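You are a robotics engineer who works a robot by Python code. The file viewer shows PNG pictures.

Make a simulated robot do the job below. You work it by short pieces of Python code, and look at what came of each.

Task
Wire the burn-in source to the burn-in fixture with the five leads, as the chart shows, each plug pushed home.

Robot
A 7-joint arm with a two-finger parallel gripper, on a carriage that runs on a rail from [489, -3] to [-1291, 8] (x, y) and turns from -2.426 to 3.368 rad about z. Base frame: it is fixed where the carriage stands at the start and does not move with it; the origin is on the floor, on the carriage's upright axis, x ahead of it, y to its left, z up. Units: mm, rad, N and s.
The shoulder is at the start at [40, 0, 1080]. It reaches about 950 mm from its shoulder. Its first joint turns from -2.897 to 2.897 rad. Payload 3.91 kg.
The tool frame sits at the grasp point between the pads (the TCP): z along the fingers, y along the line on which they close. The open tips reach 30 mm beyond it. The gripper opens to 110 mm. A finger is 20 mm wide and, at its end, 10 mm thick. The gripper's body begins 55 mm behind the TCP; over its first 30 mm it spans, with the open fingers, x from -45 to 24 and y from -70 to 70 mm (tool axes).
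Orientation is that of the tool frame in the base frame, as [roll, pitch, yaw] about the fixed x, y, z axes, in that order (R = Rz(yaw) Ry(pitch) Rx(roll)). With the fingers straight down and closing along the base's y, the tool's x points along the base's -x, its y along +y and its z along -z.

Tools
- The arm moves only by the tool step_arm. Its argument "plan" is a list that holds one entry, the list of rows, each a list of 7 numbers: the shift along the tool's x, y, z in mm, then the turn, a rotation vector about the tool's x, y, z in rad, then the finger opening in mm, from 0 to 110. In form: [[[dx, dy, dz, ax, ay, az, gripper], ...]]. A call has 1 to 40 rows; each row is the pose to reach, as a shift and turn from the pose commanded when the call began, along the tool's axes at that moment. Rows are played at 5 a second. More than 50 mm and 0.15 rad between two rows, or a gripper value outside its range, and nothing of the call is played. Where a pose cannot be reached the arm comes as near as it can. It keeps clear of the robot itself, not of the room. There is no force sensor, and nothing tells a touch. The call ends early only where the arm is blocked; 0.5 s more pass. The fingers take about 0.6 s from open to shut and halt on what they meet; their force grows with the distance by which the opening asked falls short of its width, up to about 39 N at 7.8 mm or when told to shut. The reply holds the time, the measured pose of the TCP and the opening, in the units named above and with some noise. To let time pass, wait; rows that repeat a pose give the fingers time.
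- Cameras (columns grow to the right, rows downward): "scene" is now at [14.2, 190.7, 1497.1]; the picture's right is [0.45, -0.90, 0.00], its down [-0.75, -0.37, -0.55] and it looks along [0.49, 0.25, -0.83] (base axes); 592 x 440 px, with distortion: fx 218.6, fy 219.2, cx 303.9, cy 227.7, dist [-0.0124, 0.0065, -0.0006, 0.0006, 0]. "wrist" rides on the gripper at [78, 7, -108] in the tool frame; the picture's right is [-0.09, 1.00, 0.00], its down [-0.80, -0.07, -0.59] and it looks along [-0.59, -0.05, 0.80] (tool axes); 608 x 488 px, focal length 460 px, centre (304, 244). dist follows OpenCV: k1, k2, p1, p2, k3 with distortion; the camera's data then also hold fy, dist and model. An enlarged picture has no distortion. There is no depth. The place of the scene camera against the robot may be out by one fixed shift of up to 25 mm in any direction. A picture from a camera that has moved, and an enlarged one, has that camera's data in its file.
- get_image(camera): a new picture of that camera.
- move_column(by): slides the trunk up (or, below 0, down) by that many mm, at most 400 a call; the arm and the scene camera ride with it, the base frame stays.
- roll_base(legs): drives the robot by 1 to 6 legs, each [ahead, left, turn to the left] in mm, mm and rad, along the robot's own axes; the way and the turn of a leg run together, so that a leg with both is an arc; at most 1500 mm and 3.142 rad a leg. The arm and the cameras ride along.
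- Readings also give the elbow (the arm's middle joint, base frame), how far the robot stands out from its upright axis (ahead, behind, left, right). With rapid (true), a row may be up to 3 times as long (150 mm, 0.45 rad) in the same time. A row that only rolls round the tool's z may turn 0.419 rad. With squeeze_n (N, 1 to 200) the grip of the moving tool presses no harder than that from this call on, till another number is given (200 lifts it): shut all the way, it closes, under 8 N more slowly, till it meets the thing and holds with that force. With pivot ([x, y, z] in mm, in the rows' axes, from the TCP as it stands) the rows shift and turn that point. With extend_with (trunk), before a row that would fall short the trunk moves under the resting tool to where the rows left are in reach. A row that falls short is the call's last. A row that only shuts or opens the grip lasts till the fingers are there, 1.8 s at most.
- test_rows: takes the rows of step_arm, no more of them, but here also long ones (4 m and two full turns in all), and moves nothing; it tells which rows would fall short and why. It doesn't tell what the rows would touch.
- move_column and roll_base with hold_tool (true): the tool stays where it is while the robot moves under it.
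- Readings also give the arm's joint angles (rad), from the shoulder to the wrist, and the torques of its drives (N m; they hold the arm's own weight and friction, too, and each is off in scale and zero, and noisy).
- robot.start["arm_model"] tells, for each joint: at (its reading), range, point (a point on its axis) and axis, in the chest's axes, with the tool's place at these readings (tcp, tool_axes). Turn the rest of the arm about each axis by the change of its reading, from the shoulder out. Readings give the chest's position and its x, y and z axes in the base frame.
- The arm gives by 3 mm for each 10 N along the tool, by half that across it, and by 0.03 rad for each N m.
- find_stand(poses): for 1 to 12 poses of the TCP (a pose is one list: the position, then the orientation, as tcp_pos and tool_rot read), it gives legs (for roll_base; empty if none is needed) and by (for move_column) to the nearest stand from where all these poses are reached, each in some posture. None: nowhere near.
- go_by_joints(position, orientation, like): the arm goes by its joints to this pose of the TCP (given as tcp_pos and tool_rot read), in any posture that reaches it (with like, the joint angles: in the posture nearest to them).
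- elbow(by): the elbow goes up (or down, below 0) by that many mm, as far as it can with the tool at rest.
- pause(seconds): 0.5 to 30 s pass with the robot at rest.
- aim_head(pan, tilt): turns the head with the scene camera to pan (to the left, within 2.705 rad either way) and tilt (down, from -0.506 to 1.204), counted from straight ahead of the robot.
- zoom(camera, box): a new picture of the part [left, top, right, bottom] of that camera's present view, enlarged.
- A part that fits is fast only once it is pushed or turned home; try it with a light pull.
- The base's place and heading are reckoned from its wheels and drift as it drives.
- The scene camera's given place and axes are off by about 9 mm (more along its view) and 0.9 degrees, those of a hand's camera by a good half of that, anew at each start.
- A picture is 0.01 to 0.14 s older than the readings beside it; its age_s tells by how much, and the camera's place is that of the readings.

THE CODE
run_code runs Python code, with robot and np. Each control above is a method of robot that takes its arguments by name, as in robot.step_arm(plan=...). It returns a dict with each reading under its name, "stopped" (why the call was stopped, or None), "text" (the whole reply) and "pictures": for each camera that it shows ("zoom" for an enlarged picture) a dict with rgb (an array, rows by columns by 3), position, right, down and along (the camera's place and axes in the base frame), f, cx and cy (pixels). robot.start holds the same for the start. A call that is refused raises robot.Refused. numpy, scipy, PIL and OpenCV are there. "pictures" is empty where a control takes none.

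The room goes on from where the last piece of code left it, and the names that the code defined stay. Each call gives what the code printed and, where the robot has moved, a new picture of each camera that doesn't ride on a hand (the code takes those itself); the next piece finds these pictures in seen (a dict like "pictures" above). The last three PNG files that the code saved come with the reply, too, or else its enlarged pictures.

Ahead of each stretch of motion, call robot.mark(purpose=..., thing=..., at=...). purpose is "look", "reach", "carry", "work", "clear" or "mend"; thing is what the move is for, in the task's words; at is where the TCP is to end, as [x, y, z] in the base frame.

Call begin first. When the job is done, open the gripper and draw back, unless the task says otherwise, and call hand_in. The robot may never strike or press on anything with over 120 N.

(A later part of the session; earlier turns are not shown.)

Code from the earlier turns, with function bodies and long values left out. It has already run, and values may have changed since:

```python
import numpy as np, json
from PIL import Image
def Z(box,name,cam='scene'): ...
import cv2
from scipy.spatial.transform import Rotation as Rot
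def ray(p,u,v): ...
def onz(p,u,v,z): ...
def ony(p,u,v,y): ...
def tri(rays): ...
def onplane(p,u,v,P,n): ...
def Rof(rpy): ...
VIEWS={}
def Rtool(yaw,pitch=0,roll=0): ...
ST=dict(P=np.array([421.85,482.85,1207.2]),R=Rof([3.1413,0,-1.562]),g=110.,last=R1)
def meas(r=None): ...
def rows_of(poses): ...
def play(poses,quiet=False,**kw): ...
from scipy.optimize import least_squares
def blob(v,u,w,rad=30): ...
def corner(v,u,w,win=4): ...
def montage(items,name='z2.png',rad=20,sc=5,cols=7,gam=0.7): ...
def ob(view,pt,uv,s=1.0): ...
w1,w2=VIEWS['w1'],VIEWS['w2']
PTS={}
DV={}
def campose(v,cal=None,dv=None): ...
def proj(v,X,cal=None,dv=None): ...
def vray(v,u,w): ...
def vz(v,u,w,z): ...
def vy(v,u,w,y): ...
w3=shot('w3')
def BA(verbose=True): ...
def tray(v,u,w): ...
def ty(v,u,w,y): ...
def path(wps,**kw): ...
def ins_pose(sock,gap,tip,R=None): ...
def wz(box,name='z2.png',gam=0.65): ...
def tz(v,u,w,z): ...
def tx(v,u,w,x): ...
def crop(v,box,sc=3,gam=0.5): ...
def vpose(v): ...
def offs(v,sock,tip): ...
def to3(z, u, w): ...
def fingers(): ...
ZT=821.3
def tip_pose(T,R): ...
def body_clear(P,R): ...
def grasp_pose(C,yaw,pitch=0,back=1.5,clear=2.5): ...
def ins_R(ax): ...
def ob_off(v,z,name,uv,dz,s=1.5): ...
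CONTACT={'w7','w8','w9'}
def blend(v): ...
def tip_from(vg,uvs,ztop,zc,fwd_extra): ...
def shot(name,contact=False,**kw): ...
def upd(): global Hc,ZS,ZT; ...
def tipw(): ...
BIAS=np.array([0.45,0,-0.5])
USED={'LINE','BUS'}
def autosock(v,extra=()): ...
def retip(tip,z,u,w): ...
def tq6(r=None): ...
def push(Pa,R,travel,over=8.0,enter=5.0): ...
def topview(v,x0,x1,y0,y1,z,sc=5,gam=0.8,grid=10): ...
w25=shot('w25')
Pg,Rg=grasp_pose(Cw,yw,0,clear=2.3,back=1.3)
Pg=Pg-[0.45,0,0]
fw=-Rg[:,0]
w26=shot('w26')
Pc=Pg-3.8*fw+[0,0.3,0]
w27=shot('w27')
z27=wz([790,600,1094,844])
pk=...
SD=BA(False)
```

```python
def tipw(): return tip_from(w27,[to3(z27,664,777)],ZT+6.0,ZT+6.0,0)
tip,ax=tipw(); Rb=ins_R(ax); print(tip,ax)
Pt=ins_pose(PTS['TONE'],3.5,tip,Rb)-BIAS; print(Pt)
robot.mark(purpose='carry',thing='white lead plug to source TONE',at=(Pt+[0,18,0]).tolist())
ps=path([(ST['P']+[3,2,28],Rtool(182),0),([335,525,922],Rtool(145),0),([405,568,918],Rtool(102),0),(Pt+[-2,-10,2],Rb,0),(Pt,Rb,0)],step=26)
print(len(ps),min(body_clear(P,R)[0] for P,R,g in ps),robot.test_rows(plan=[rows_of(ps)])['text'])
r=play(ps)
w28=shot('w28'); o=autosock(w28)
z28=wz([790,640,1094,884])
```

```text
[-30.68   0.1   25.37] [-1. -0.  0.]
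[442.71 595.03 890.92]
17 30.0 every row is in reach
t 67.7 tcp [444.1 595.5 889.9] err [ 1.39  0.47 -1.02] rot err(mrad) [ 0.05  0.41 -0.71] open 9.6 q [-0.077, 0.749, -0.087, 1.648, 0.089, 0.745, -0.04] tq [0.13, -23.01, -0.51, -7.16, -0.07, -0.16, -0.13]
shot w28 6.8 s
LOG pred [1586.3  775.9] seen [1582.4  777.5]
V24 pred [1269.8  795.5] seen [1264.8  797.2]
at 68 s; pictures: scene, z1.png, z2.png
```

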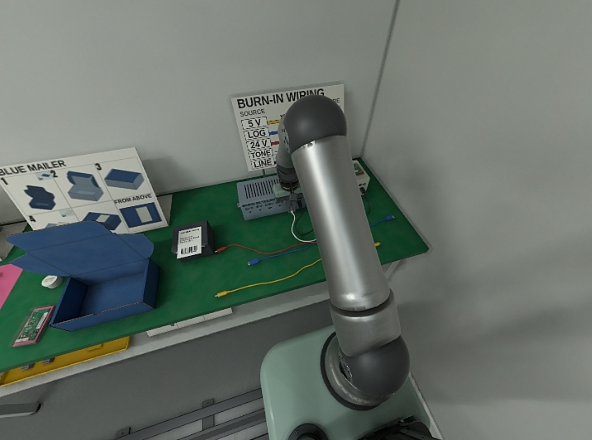

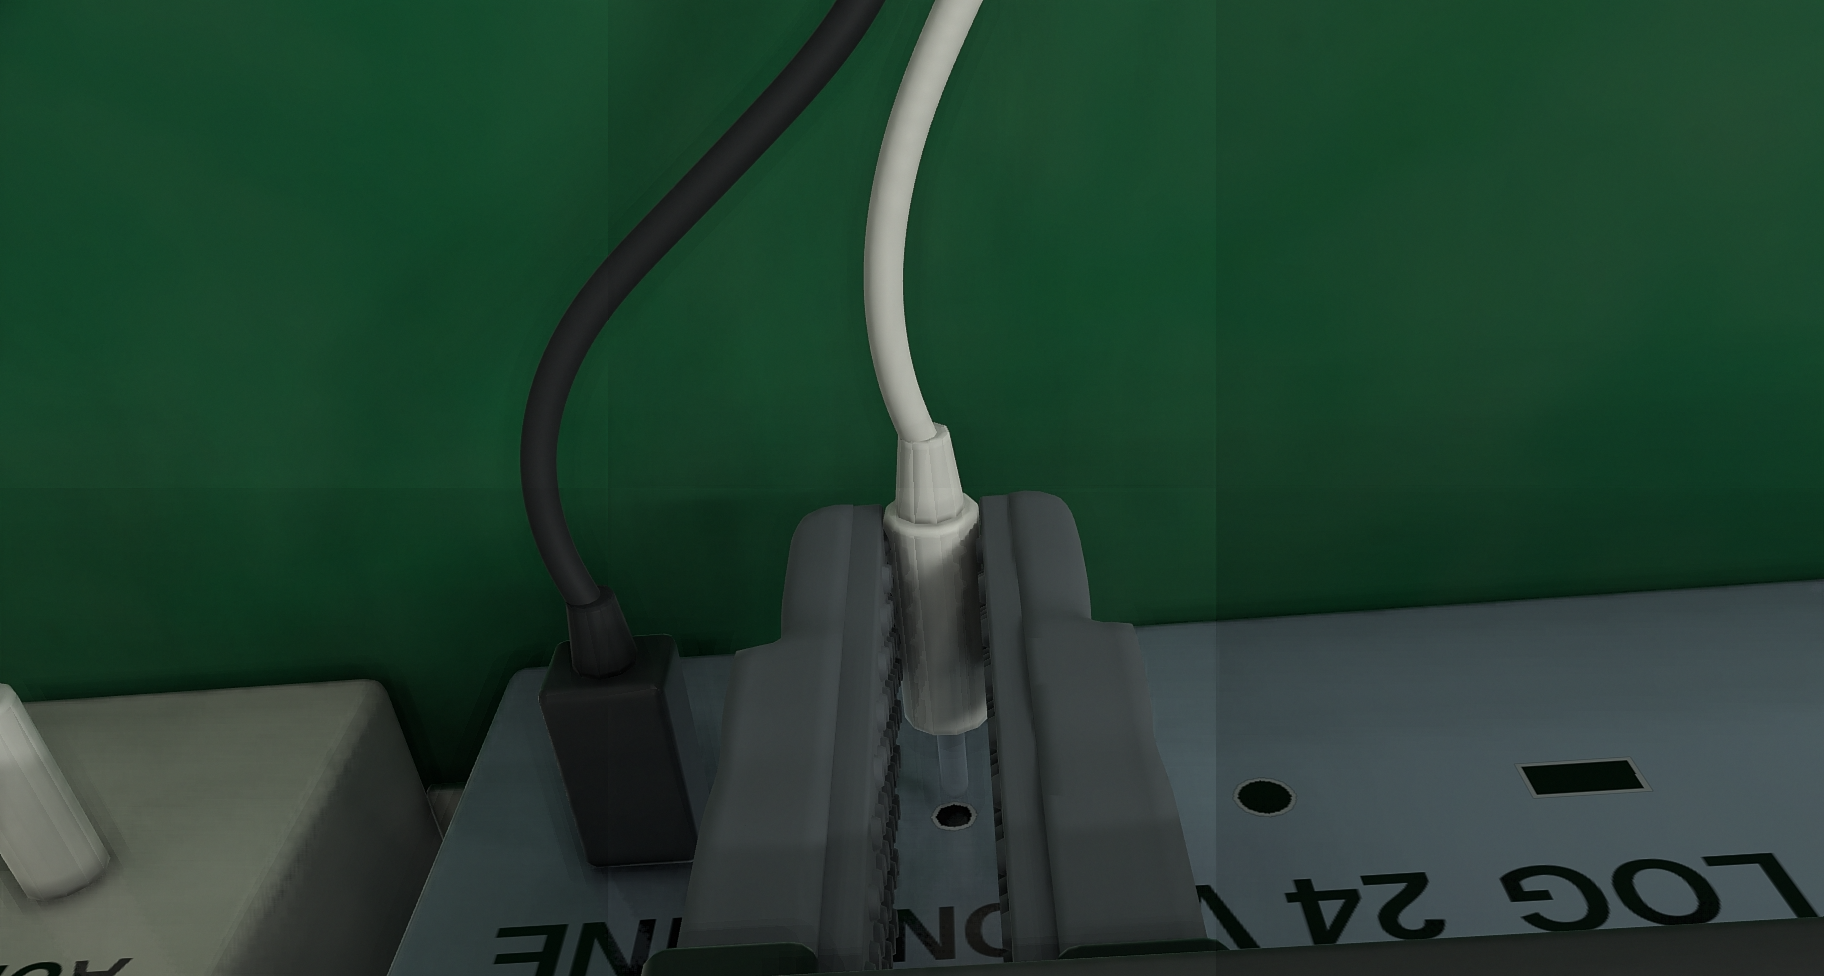

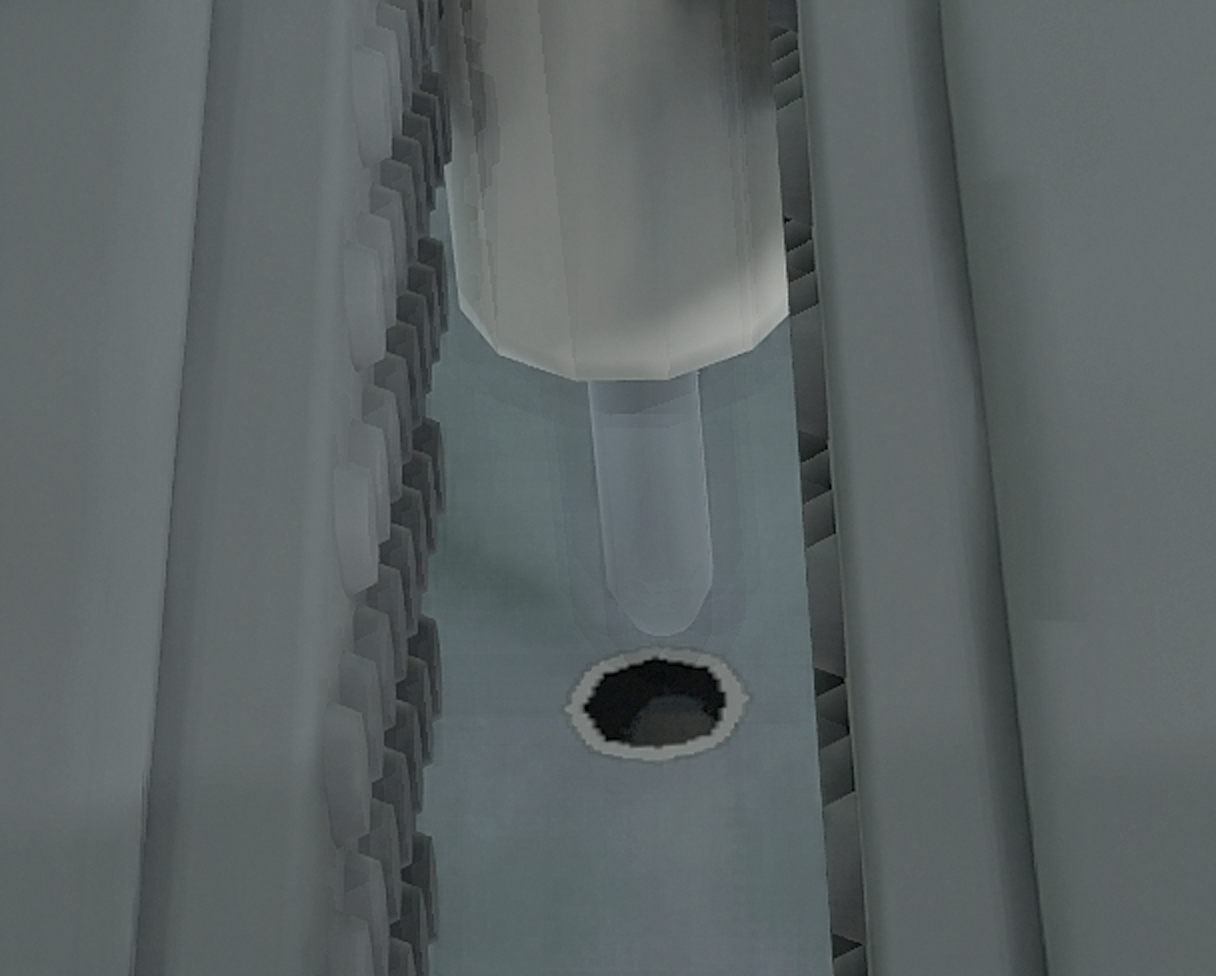

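```python
ob('w28','TONE',to3(z28,655,703)); SD=BA(False); upd()
tip,ax=tipw(); tip=retip(tip,z28,660,614); print(tip,offs(w28,'TONE',tip))
yf=PTS['TONE'][1]
print('mirror foot offset',PTS['TONE']-vy(z28,666,666,yf))
def enh(z,box,sc=4,name='z3.png'):
    t=z['rgb'][box[1]:box[3],box[0]:box[2]].astype(float); lo,hi=np.percentile(t,1),np.percentile(t,99)
    t=np.clip((t-lo)/(hi-lo),0,1)**0.5*255; Image.fromarray(cv2.resize(t.astype(np.uint8),None,fx=sc,fy=sc,interpolation=cv2.INTER_CUBIC)).save(name)
enh(z28,(550,550,770,780))
```

```text
cost 32.4 n 190 t [  82.65    4.82 -113.49] +- [0.48 0.42 1.11] rot [-4.07 -2.28 -5.8 ] +- [1.68 1.31 1.35] fs 1.0021
[-30.44   0.13  25.39] [0.27 3.18 0.71]
mirror foot offset [0.27 0.   1.88]
at 68 s; pictures: z3.png
```

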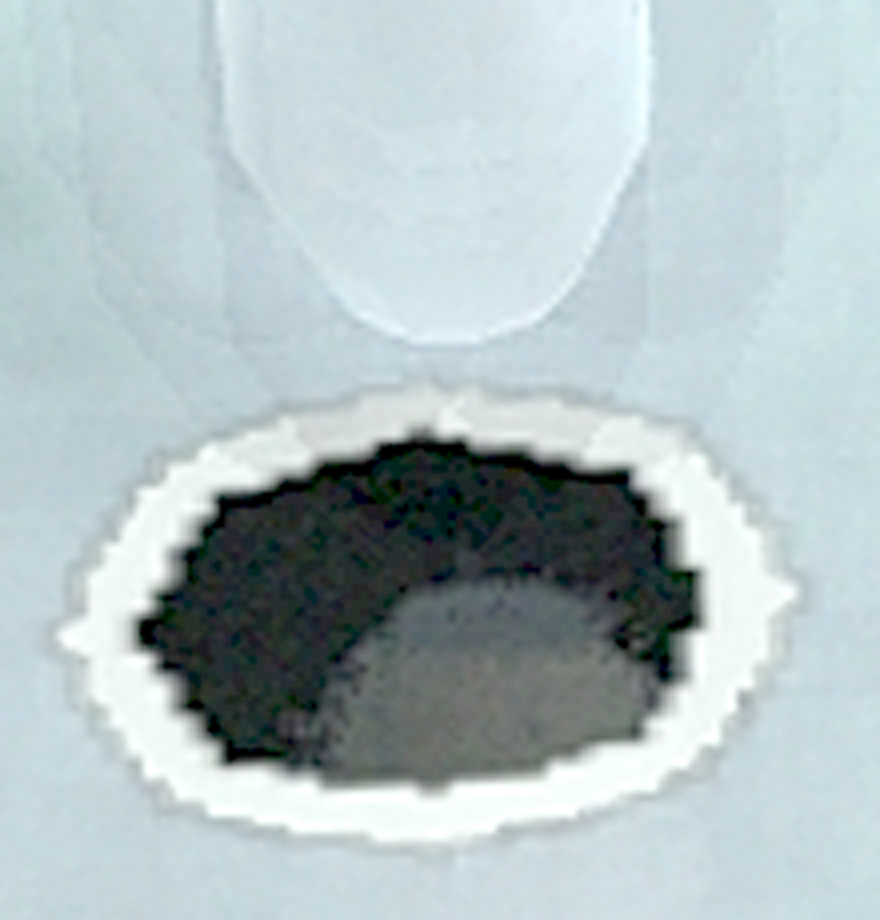

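```python
def push(Pa,R,gap,depth,over=8.5):
    t0=tq6(); enter=gap+3.5
    r=play([(Pa+[0,s,0],R,0) for s in (max(0,gap-2),gap-0.7,gap+1.2,enter)])
    if tq6()-t0<-1.4: print('resistance at the mouth',tq6()-t0); return False
    end=gap+depth+over; n=int(np.ceil((end-enter)/3.0))
    play([(Pa+[0,s,0],R,0) for s in np.linspace(enter,end,n+1)[1:]]); print('dtq',tq6()-t0); return True
Pa=ST['P']+[0.27,0,1.3]
robot.mark(purpose='work',thing='white lead plug into source TONE',at=(Pa+[0,16.7,0]).tolist())
ok=push(Pa,Rb,2.7,14,over=9)
w29=shot('w29',contact=True); o=autosock(w29)
z29=wz([790,640,1094,884])
SD=BA(False); upd(); tip,ax=tipw(); tip=retip(tip,z28,660,614); print(offs(w29,'TONE',tip))
```

```text
t 68.8 tcp [442.9 601.5 891.9] err [-0.08  0.27 -0.32] rot err(mrad) [-0.95  1.6   1.29] open 9.6 q [-0.073, 0.757, -0.086, 1.623, 0.087, 0.764, -0.044] tq [1.27, -23.15, -1.23, -8.47, -0.18, -0.57, -0.08]
t 70.4 tcp [442.6 612.7 892.2] err [-0.38 -8.03 -0.02] rot err(mrad) [-24.96  -0.5   -0.71] open 9.6 q [-0.072, 0.794, -0.086, 1.55, 0.087, 0.822, -0.04] tq [1.76, -26.9, -1.74, -17.91, -0.16, -5.87, -0.15]
dtq -5.71
shot w29 6.5 s
LOG pred [1601.5  660.6] seen [1606.6  663.4]
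V24 pred [1267.9  682.5] seen [1273.6  685.2]
cost 33.6 n 194 t [  82.66    4.68 -113.36] +- [0.47 0.41 1.1 ] rot [-4.37 -2.18 -5.66] +- [1.66 1.31 1.34] fs 1.0017
[ -0.06 -13.21  -0.7 ]
at 70 s; pictures: scene, z1.png, z2.png
```

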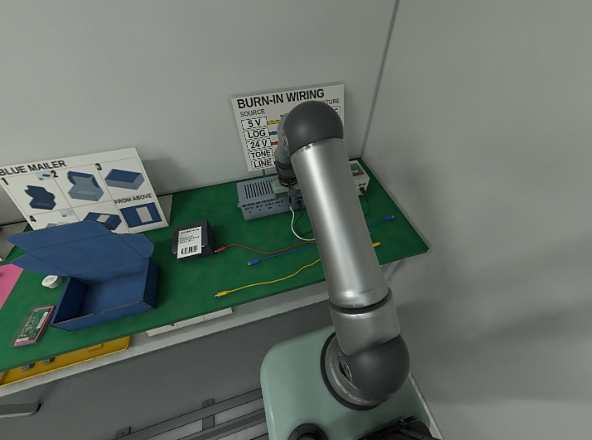

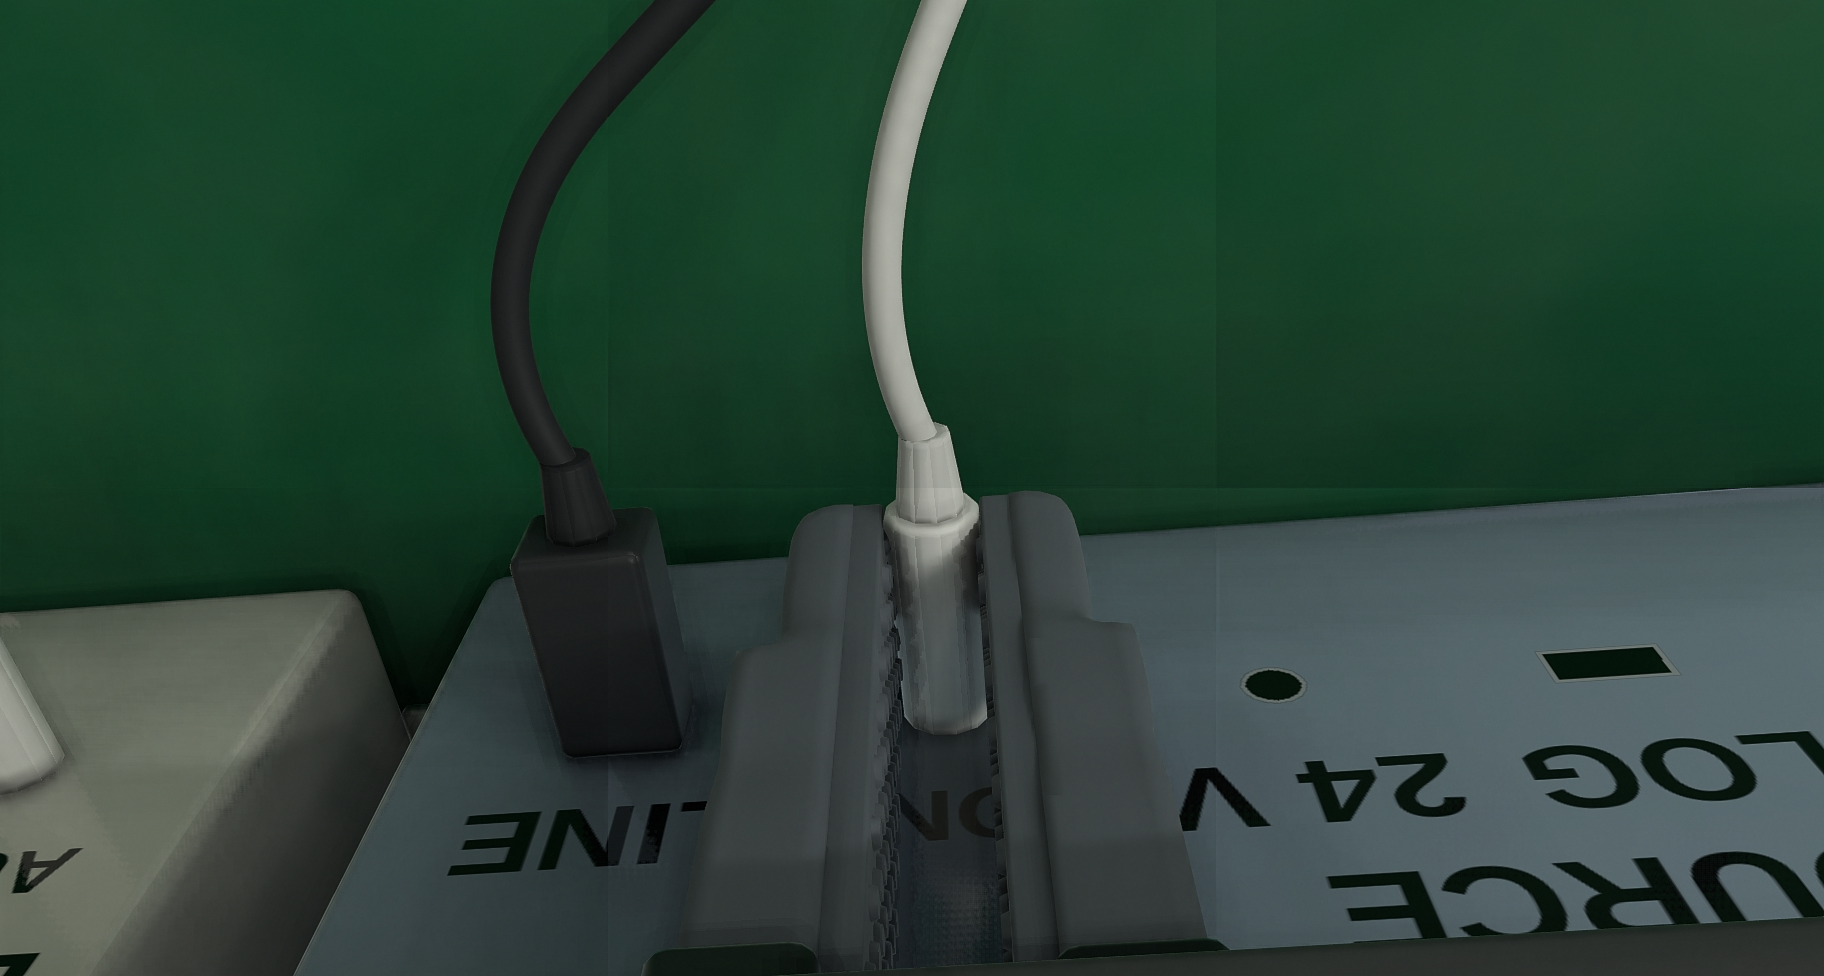

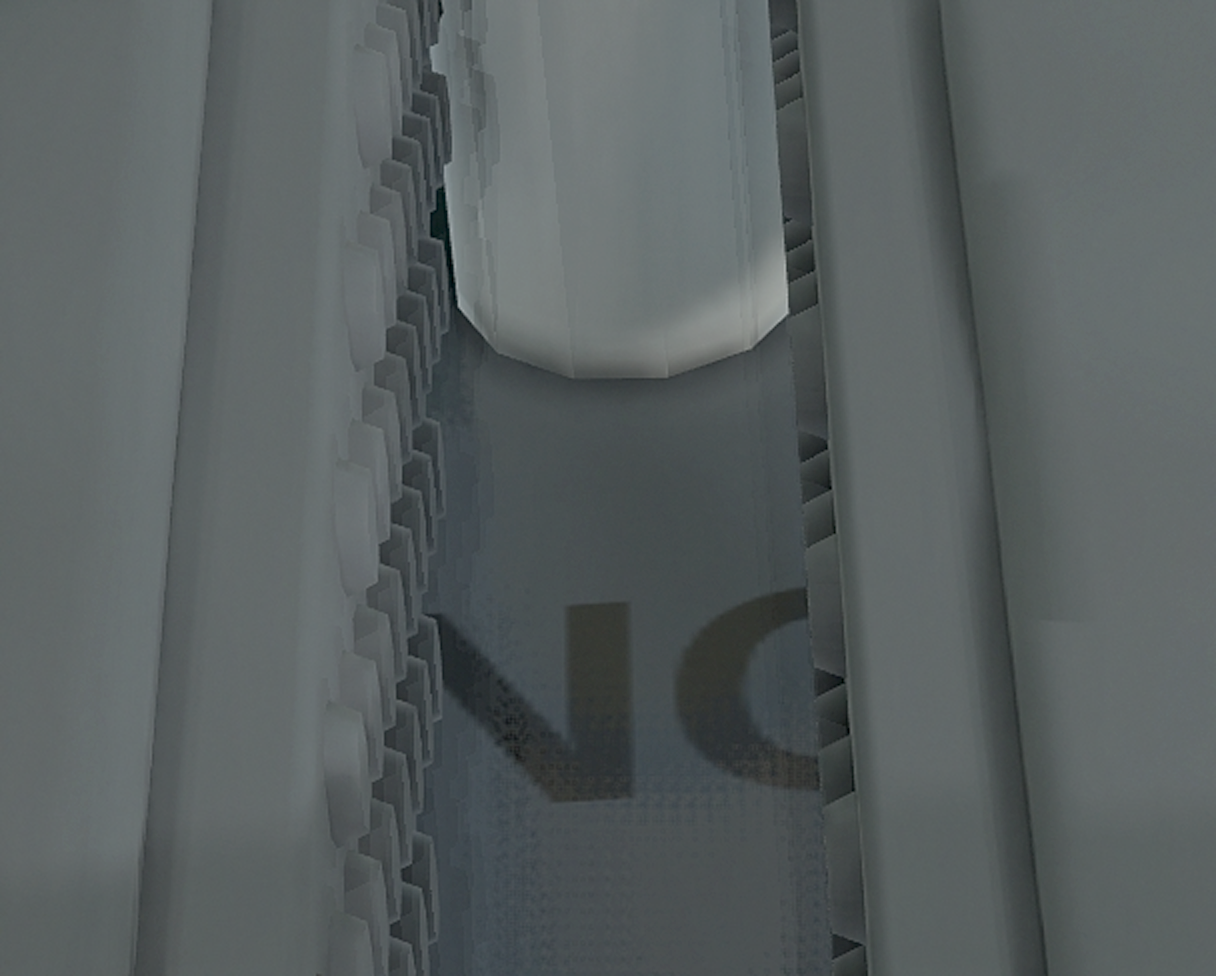

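```python
robot.mark(purpose='work',thing='light pull on white lead plug in TONE',at=(Pa+[0,14.8,0]).tolist())
r=play([(Pa+[0,s,0],Rb,0) for s in (21,16.8,14.8)])
w30=shot('w30',contact=True,save=None); o=autosock(w30)
z30=wz([790,640,1094,884])
SD=BA(False); upd(); tip,ax=tipw(); tip=retip(tip,z28,660,614); print(offs(w29,'TONE',tip),offs(w30,'TONE',tip))
s30=Z([205,175,345,310],'z3.png')
```

```text
t 71.2 tcp [444.5 611.5 891.1] err [ 1.52  1.67 -1.12] rot err(mrad) [1.05 2.59 0.3 ] open 9.6 q [-0.072, 0.777, -0.084, 1.583, 0.087, 0.782, -0.042] tq [0.73, -24.49, -1.74, -6.69, -0.34, 1.17, -0.05]
shot w30 7.3 s
LOG pred [1617.8  666. ] seen [1607.6  663.8]
V24 pred [1284.2  688.1] seen [1274.1  685.5]
cost 36.1 n 198 t [  82.7     4.82 -113.42] +- [0.47 0.4  1.09] rot [-4.09 -2.27 -5.81] +- [1.65 1.31 1.33] fs 1.0022
[ -0.06 -13.24  -0.66] [ -0.24 -13.13  -0.87]
at 71 s; pictures: scene, z2.png, z3.png
```

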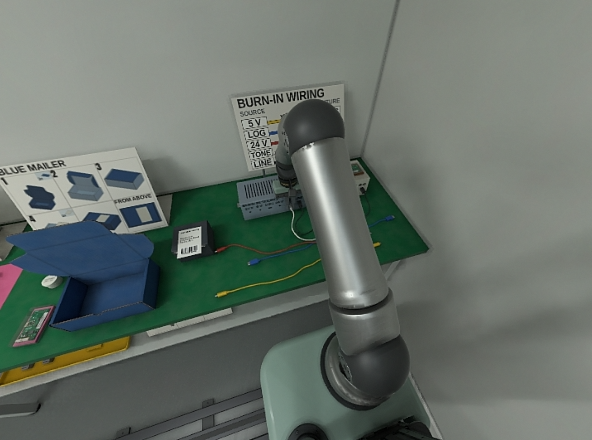

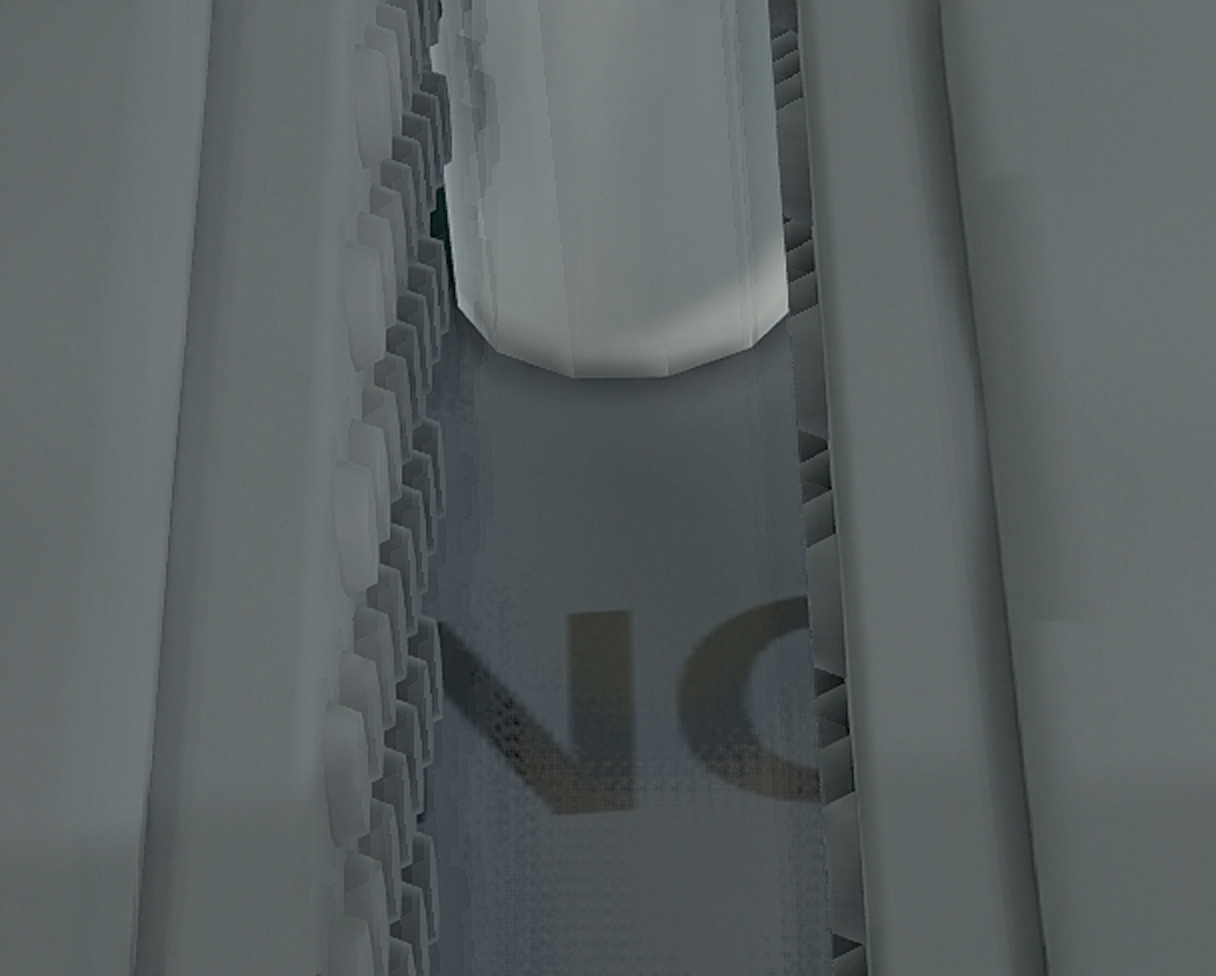

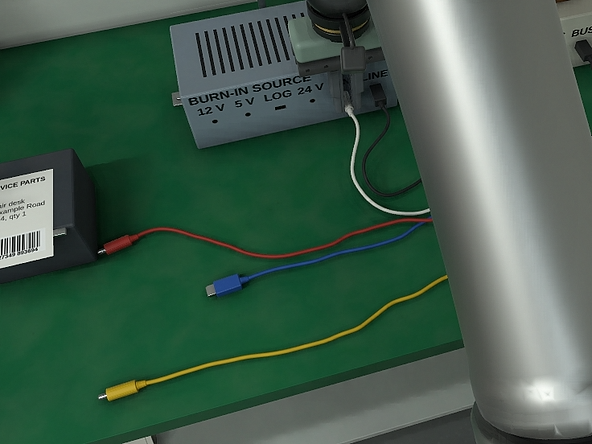

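```python
USED.add('TONE')
s30b=Z([195,222,275,282],'z3.png')
rows=[]
def fit_scene(obs):
    def res(x):
        out=[]
        for p,uv,X in obs:
            Rm=Rot.from_rotvec(x[3:]*1e-3).as_matrix(); c=(np.array(X)-p['position']-x[:3])@(Rm@np.stack([p['right'],p['down'],p['along']],1))
            out+=[p['cx']+p['f']*c[0]/c[2]-uv[0],p['cy']+p['f']*c[1]/c[2]-uv[1]]
        return np.r_[out,x[:3]/15,x[3:]/15]
    s=least_squares(res,np.zeros(6)); print('scene fit',s.x,np.abs(s.fun[:-6]).max()); return s.x
SC=fit_scene([(s30,(215,121),PTS['V12']),(s30,(248,114.5),PTS['V5']),(s30,(280.5,107.5),PTS['LOG']),(s30,(313,100.5),PTS['V24']),(s30,(205.5,286),PTS['bLa']),(s30,(208,296),PTS['bLb'])])
def sray(p,u,w):
    o,d=ray(p,u,w); return o+SC[:3],Rot.from_rotvec(SC[3:]*1e-3).as_matrix()@d
def sz(p,u,w,z):
    o,d=sray(p,u,w); return o+d*(z-o[2])/d[2]
print('red',sz(s30,131,239.5,ZT+6.3),sz(s30,105,249,ZT+6.3),sz(s30,98,252,ZT+6.3))
print('yellow',sz(s30,136,386,ZT+6.3),sz(s30,107,393.5,ZT+6.3))
print('label corner',tri([sray(s30,53,254),vray(w2,1712,700)]),tri([sray(s30,53,197),vray(w2,1568,792)]))
print('box foot',vz(w3,800,737,ZT),vz(w3,1120,742,ZT),vz(w2,1453,585,ZT),vz(w2,1212,748,ZT))
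```

```text
scene fit [-4.36 -2.96  4.72  5.46  1.03 13.01] 0.5902497332038479
red [167.11 514.69 826.63] [138.61 510.05 826.63] [131.   508.23 826.63]
yellow [160.9  341.2  826.63] [133.36 341.41 826.63]
label corner (array([107.69, 469.23, 895.79]), [0.55, 0.55]) (array([124.37, 509.32, 923.2 ]), [7.86, 7.86])
box foot [126.64 580.78 820.33] [126.68 512.16 820.33] [125.93 503.57 820.33] [130.43 590.4  820.33]
at 71 s; pictures: z3.png
```

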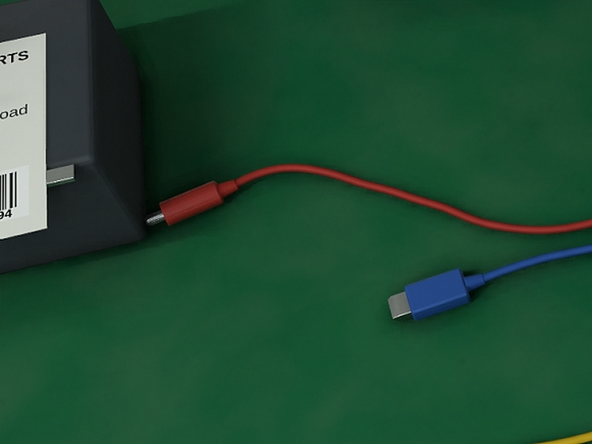

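```python
robot.mark(purpose='clear',thing='white lead plug in TONE',at=(Pa+[0,5,35]).tolist())
r=play([(Pa+[0,16.4,0],Rb,22),(Pa+[0,16.4,0],Rb,22)],quiet=True)
Pg,Rg=grasp_pose([153,512.4],189.3,10,clear=2.0,back=1.5)
robot.mark(purpose='reach',thing='red lead, source-end plug',at=Pg.tolist())
ps=path([(Pa+[-2,8,30],Rb,22),([320,555,938],Rtool(130,4),30),([210,522,920],Rtool(175,9),30),(Pg+[4,1,32],Rg,30)],step=32)
print(len(ps),robot.test_rows(plan=[rows_of(ps+[(Pg,Rg,30)])])['text'])
r=play(ps)
w31=shot('w31')
s31=Z([270,165,420,280],'z3.png')
```

```text
17 every row is in reach
t 75.8 tcp [164.7 514.4 883.5] err [ 0.61 -0.36 -1.43] rot err(mrad) [-4.21  3.84 -2.68] open 29.8 q [-0.162, 0.789, 0.438, 1.696, -0.222, 0.663, -1.08] tq [0.62, -22.15, 3.23, -6.62, 0.12, -0.29, -0.06]
shot w31 7.7 s
at 76 s; pictures: scene, z1.png, z3.png
```

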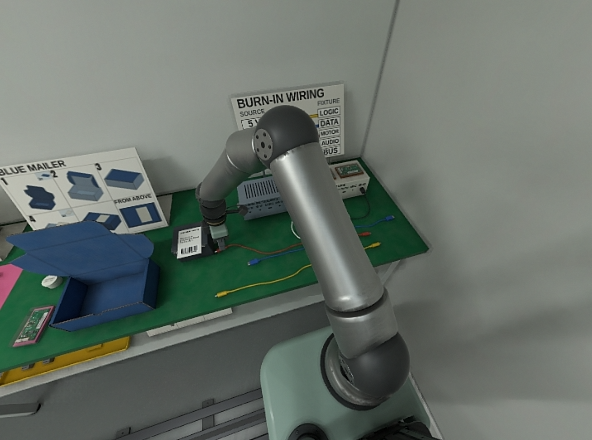

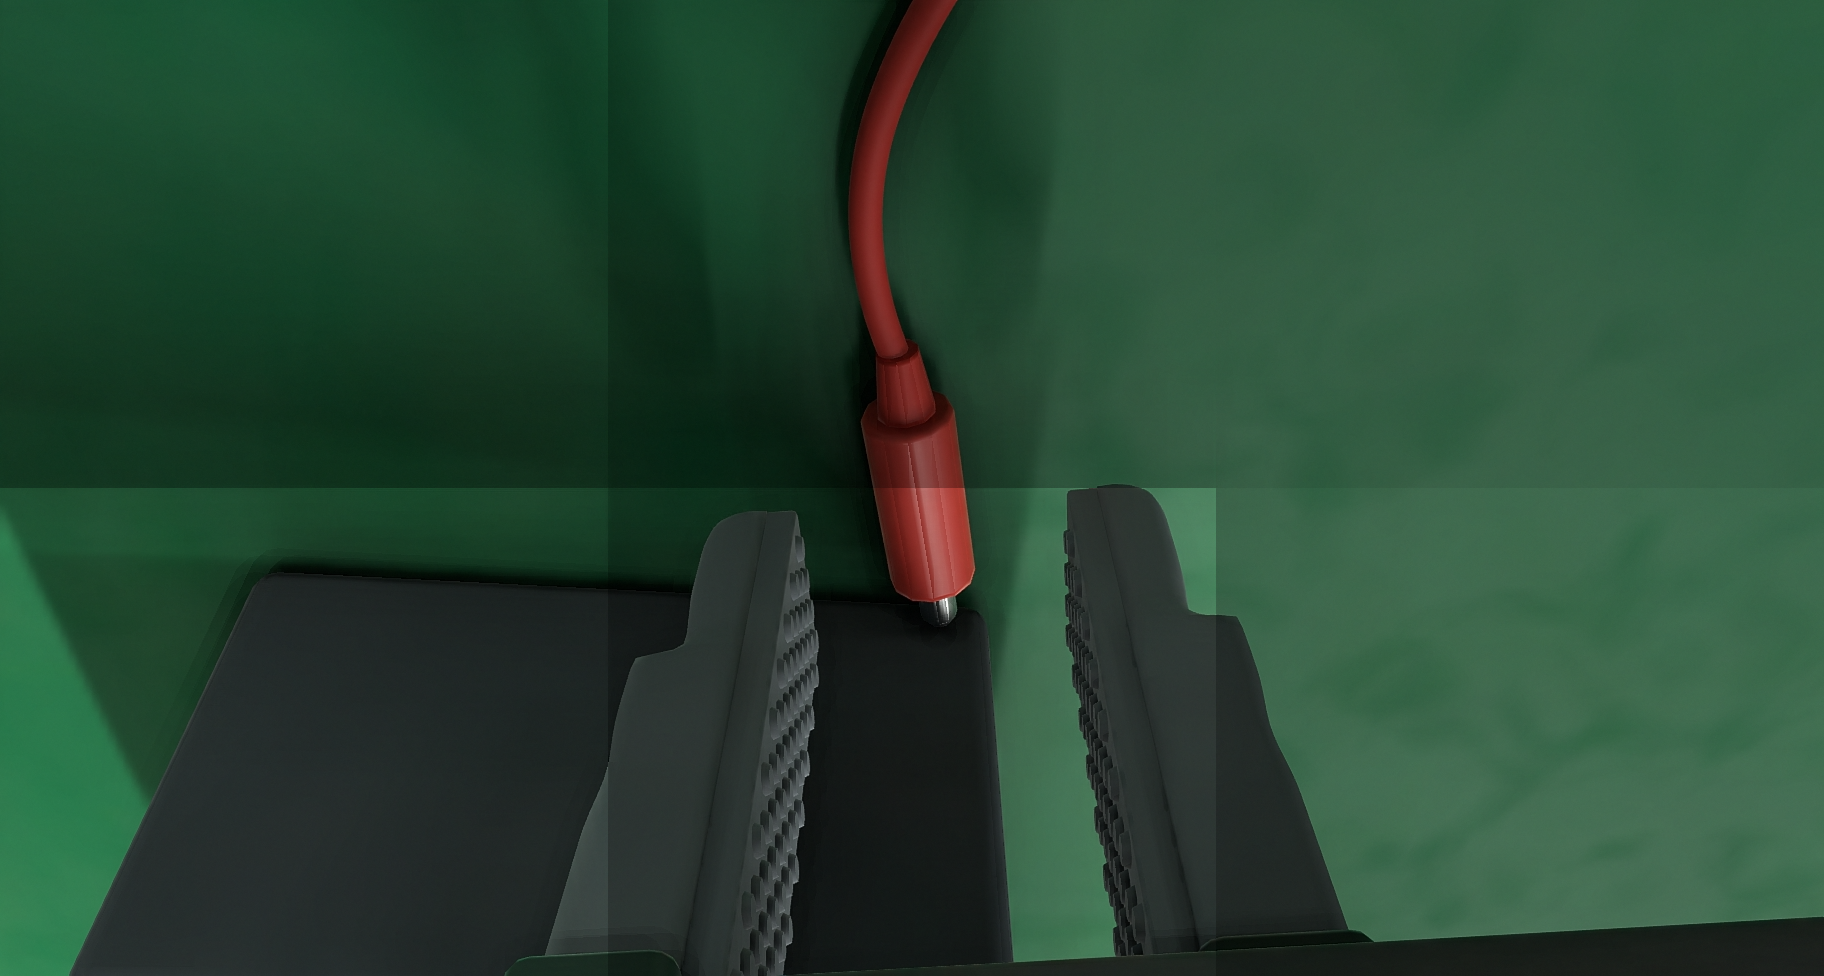

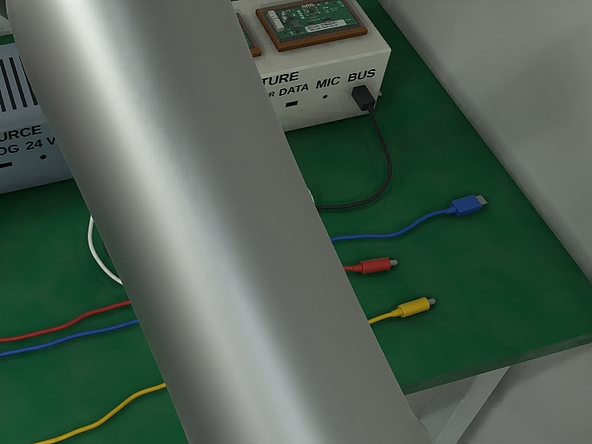

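```python
print('box foot',vz(w31,280,573,ZT),vz(w31,880,604,ZT))
def round_pose(v,pts,zc):
    A,B,C_,D=[vz(v,u,w,zc) for u,w in pts]; d=C_+D-A-B; Cw=(A+B+C_+D)/4; yw=np.degrees(np.arctan2(d[1],d[0]))
    print('centre',Cw,'yaw',round(yw,1),'len',round(np.linalg.norm(d)/2,1),'dia',np.linalg.norm(A-B).round(1),np.linalg.norm(C_-D).round(1)); return Cw,yw
Cw,yw=round_pose(w31,((861.5,420),(954,410),(974.5,575),(891,584)),ZT+6.1)
print('tip',vz(w31,939,614,ZT+6.1))
Pg,Rg=grasp_pose(Cw,yw,10,clear=2.2,back=1.8); Pg=Pg-[0.45,0,0]; print(Pg)
robot.mark(purpose='reach',thing='red lead, source-end plug',at=Pg.tolist())
r=play(path([(Pg+[0.5,0,12],Rg,30),(Pg,Rg,30)],step=15))
w32=shot('w32',save=None); z32a=wz([790,560,1094,804],'z3.png')
r=play([(Pg,Rg,0)])
w33=shot('w33'); z33=wz([790,560,1094,804])
```

```text
box foot [123.91 608.45 820.33] [123.53 518.36 820.33]
centre [148.12 514.14 826.43] yaw -168.4 len 28.5 dia 12.2 12.3
tip [127.51 509.74 826.43]
[154.99 515.84 853.13]
t 77.0 tcp [155.7 516.7 854.8] err [0.71 0.86 1.67] rot err(mrad) [ 2.97  3.13 -0.05] open 29.8 q [-0.188, 0.857, 0.424, 1.665, -0.253, 0.632, -1.096] tq [0.72, -22.66, 3.33, -6.42, 0.03, -0.29, -0.12]
shot w32 6.7 s
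t 78.1 tcp [156.4 517.2 852.8] err [ 1.41  1.36 -0.33] rot err(mrad) [ 3.77 -0.79 -2.04] open 10.9 q [-0.19, 0.857, 0.422, 1.665, -0.255, 0.632, -1.093] tq [-1.36, -23.77, 5.34, -6.82, 0.38, -0.42, -0.13]
shot w33 7.7 s
at 78 s; pictures: scene, z3.png, z1.png, z2.png
```

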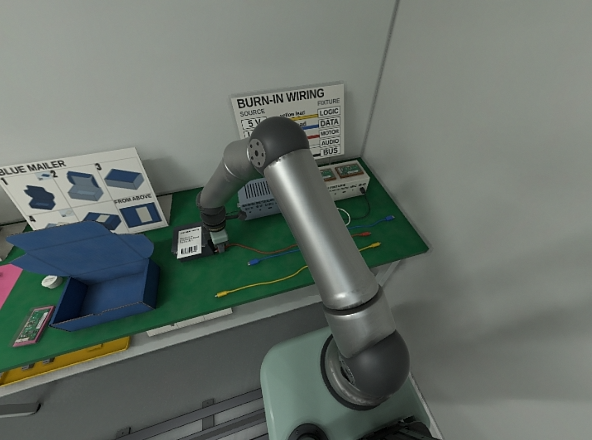

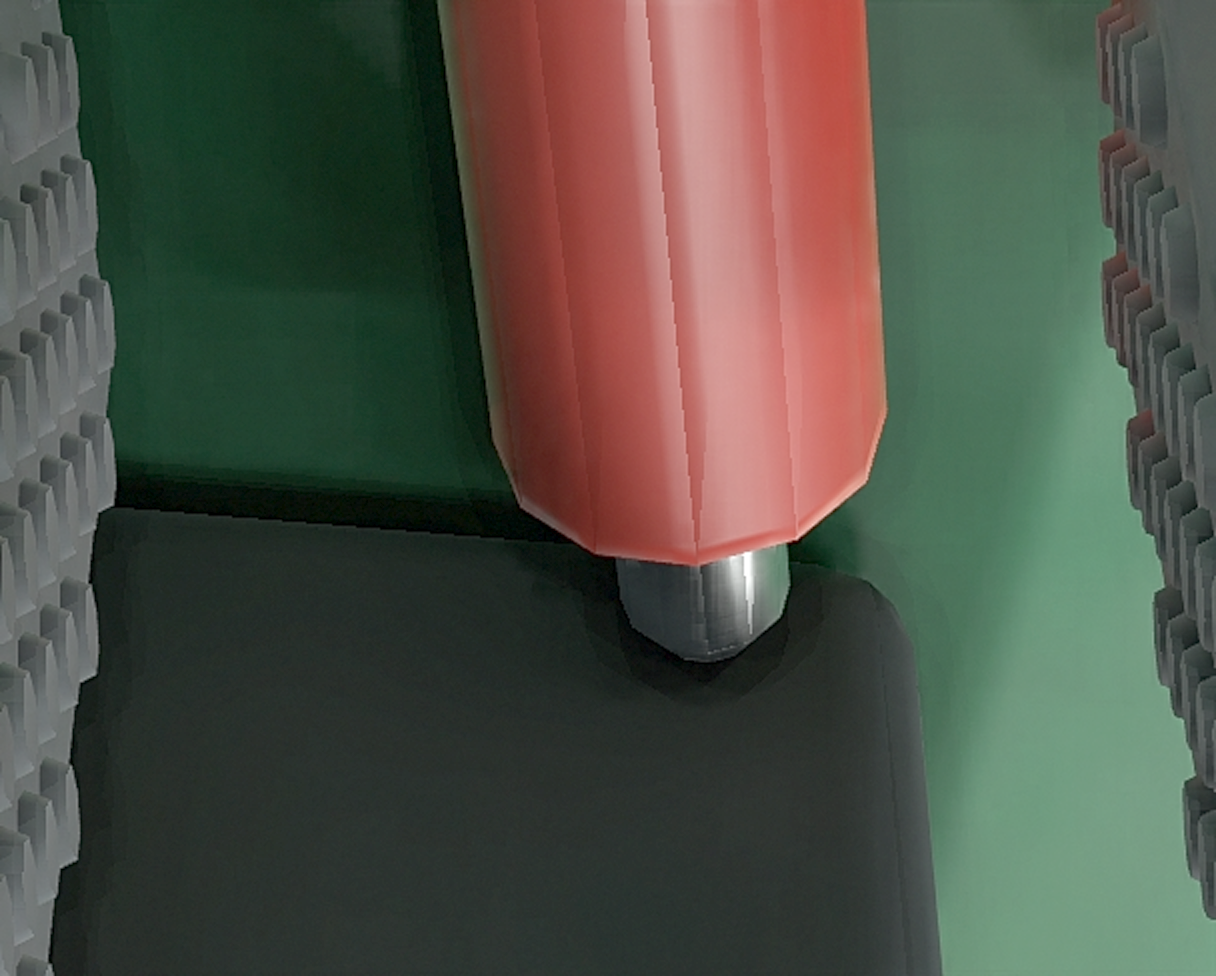

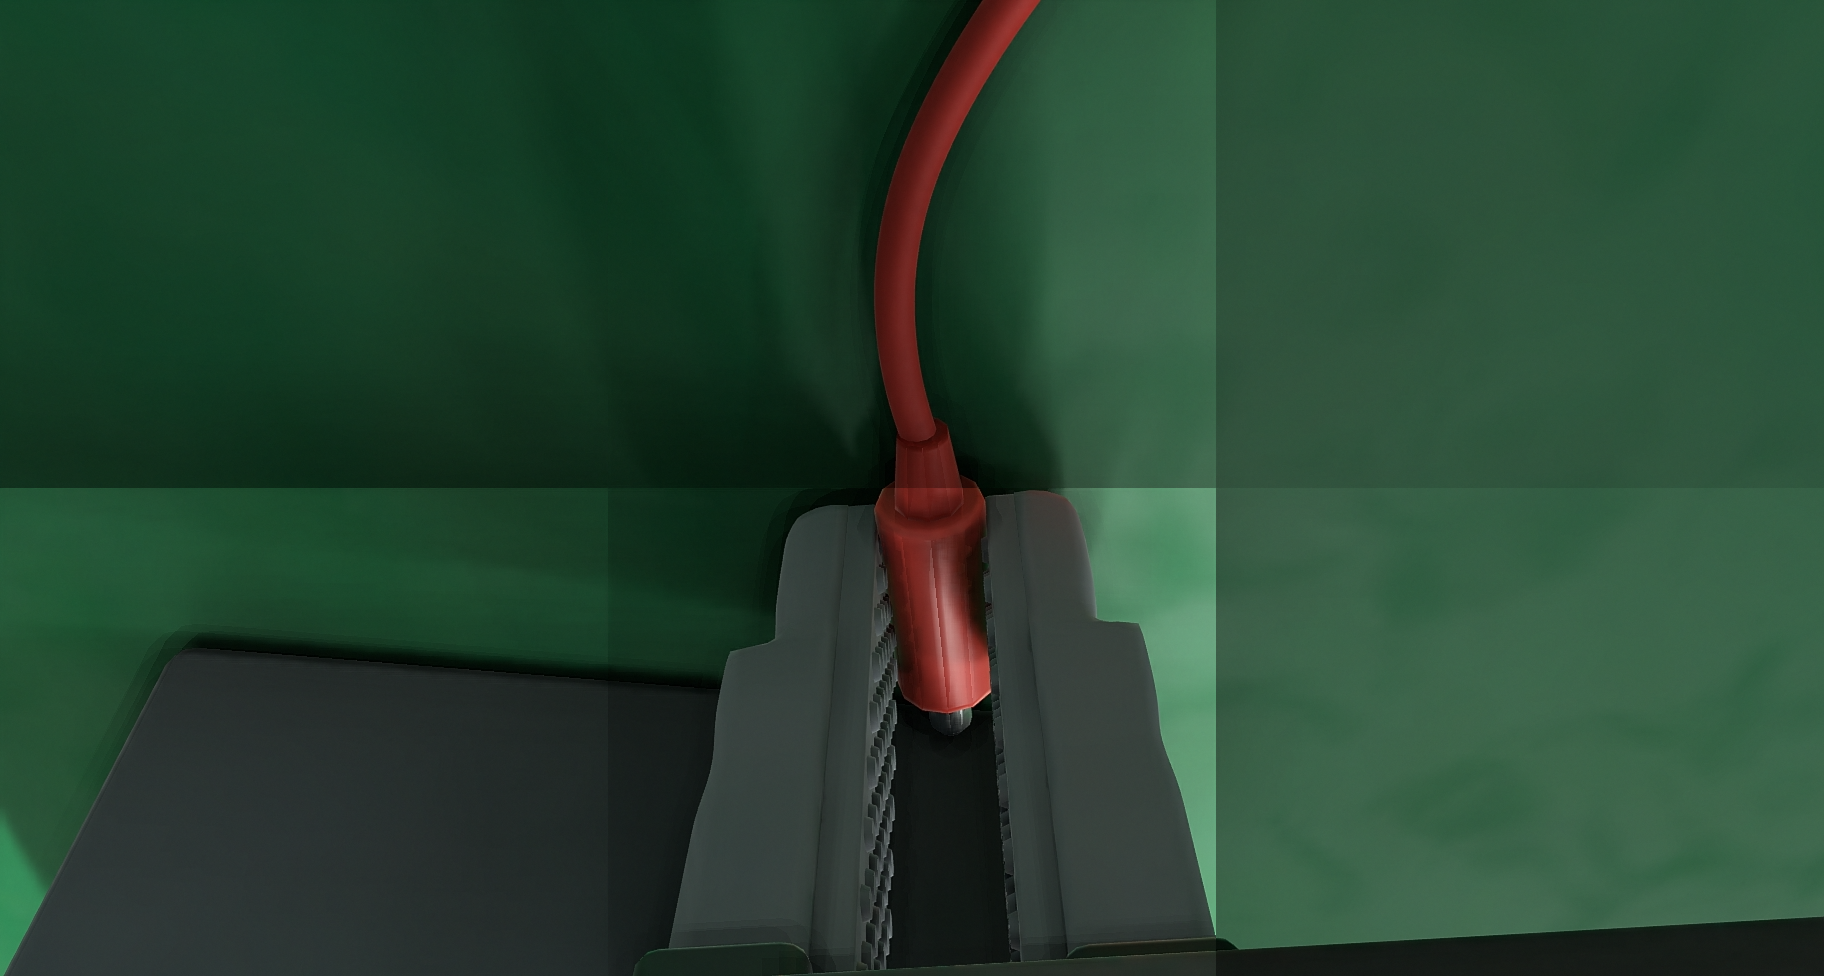

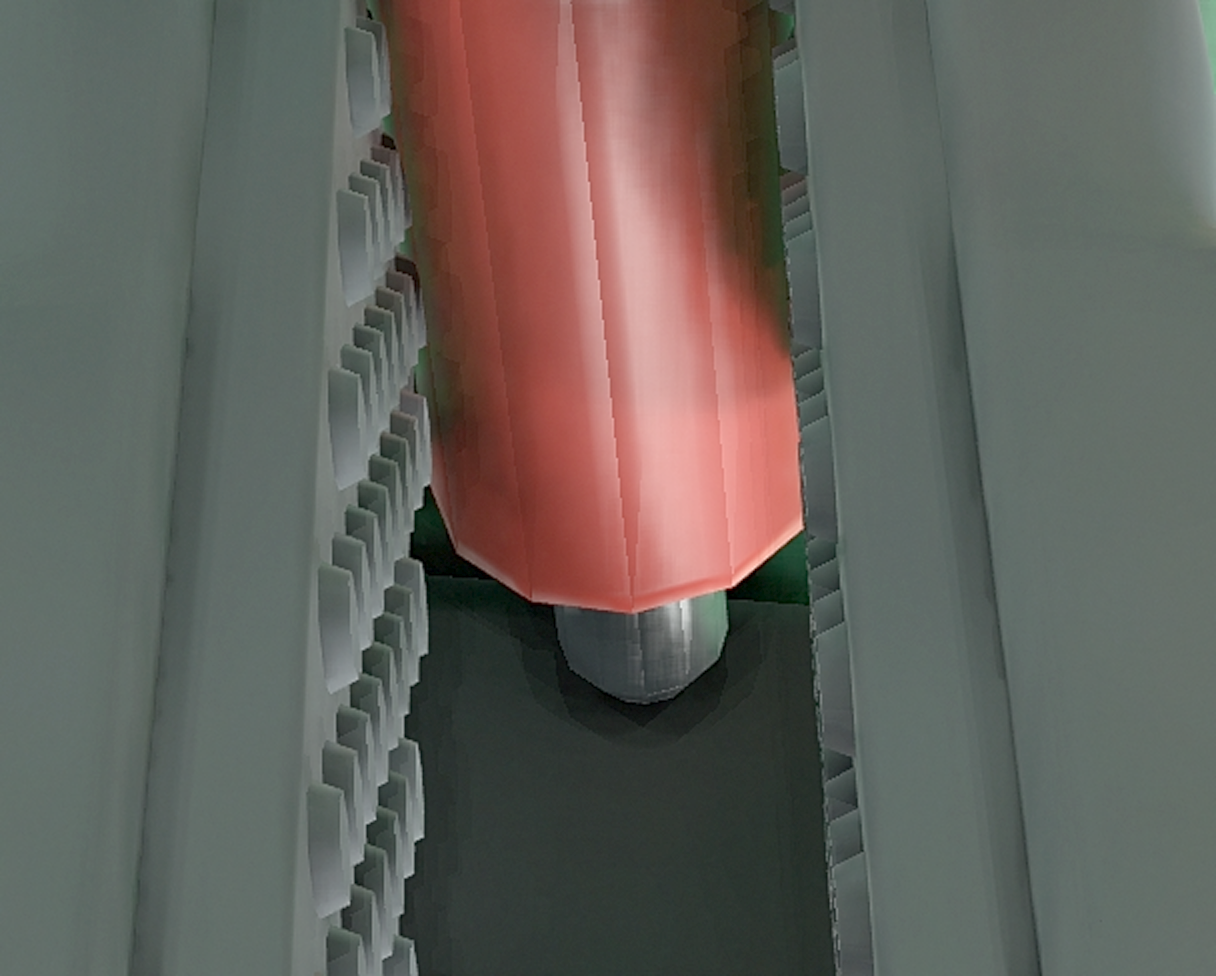

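```python
print('box foot',vz(w33,200,647,ZT),vz(w33,700,687,ZT))
w33['P']=w33['P']+[0.7,0,0]
def tipw(): return tip_from(w33,[to3(z33,641,665)],ZT+6.3,ZT+6.3,0)
tip,ax=tipw(); Rb=ins_R(ax); print(tip,ax)
Pt=ins_pose(PTS['V24'],3.5,tip,Rb)-BIAS; print(Pt)
robot.mark(purpose='carry',thing='red lead plug to source 24 V',at=(Pt+[0,13,0]).tolist())
ps=path([(ST['P']+[12,2,14],Rtool(190,10),0),([215,528,905],Rtool(168,10),0),([300,552,925],Rtool(125,10),0),([372,572,912],Rtool(96,10),0),(Pt+[-2,-10,2],Rb,0),(Pt,Rb,0)],step=28)
print(len(ps),min(body_clear(P,R)[0] for P,R,g in ps),robot.test_rows(plan=[rows_of(ps)])['text'])
r=play(ps)
w34=shot('w34'); o=autosock(w34)
z34=wz([790,600,1094,844])
```

```text
box foot [125.54 606.81 820.33] [125.41 543.49 820.33]
[-23.33   0.07  30.54] [-0.99  0.    0.17]
[402.78 597.46 891.73]
17 36.5 every row is in reach
t 82.0 tcp [401.6 596.7 891.8] err [-1.18 -0.76  0.07] rot err(mrad) [-1.99  1.57  1.56] open 10.9 q [-0.194, 0.695, -0.133, 1.768, 0.143, 0.517, -0.009] tq [-0.02, -21.13, -1.07, -7.06, -0.15, -0.38, -0.09]
shot w34 8.0 s
V5 pred [1567.9  706.5] seen [1562.7  702.5]
LOG pred [1253.6  726.5] seen [1250.1  723.1]
at 82 s; pictures: scene, z1.png, z2.png
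```

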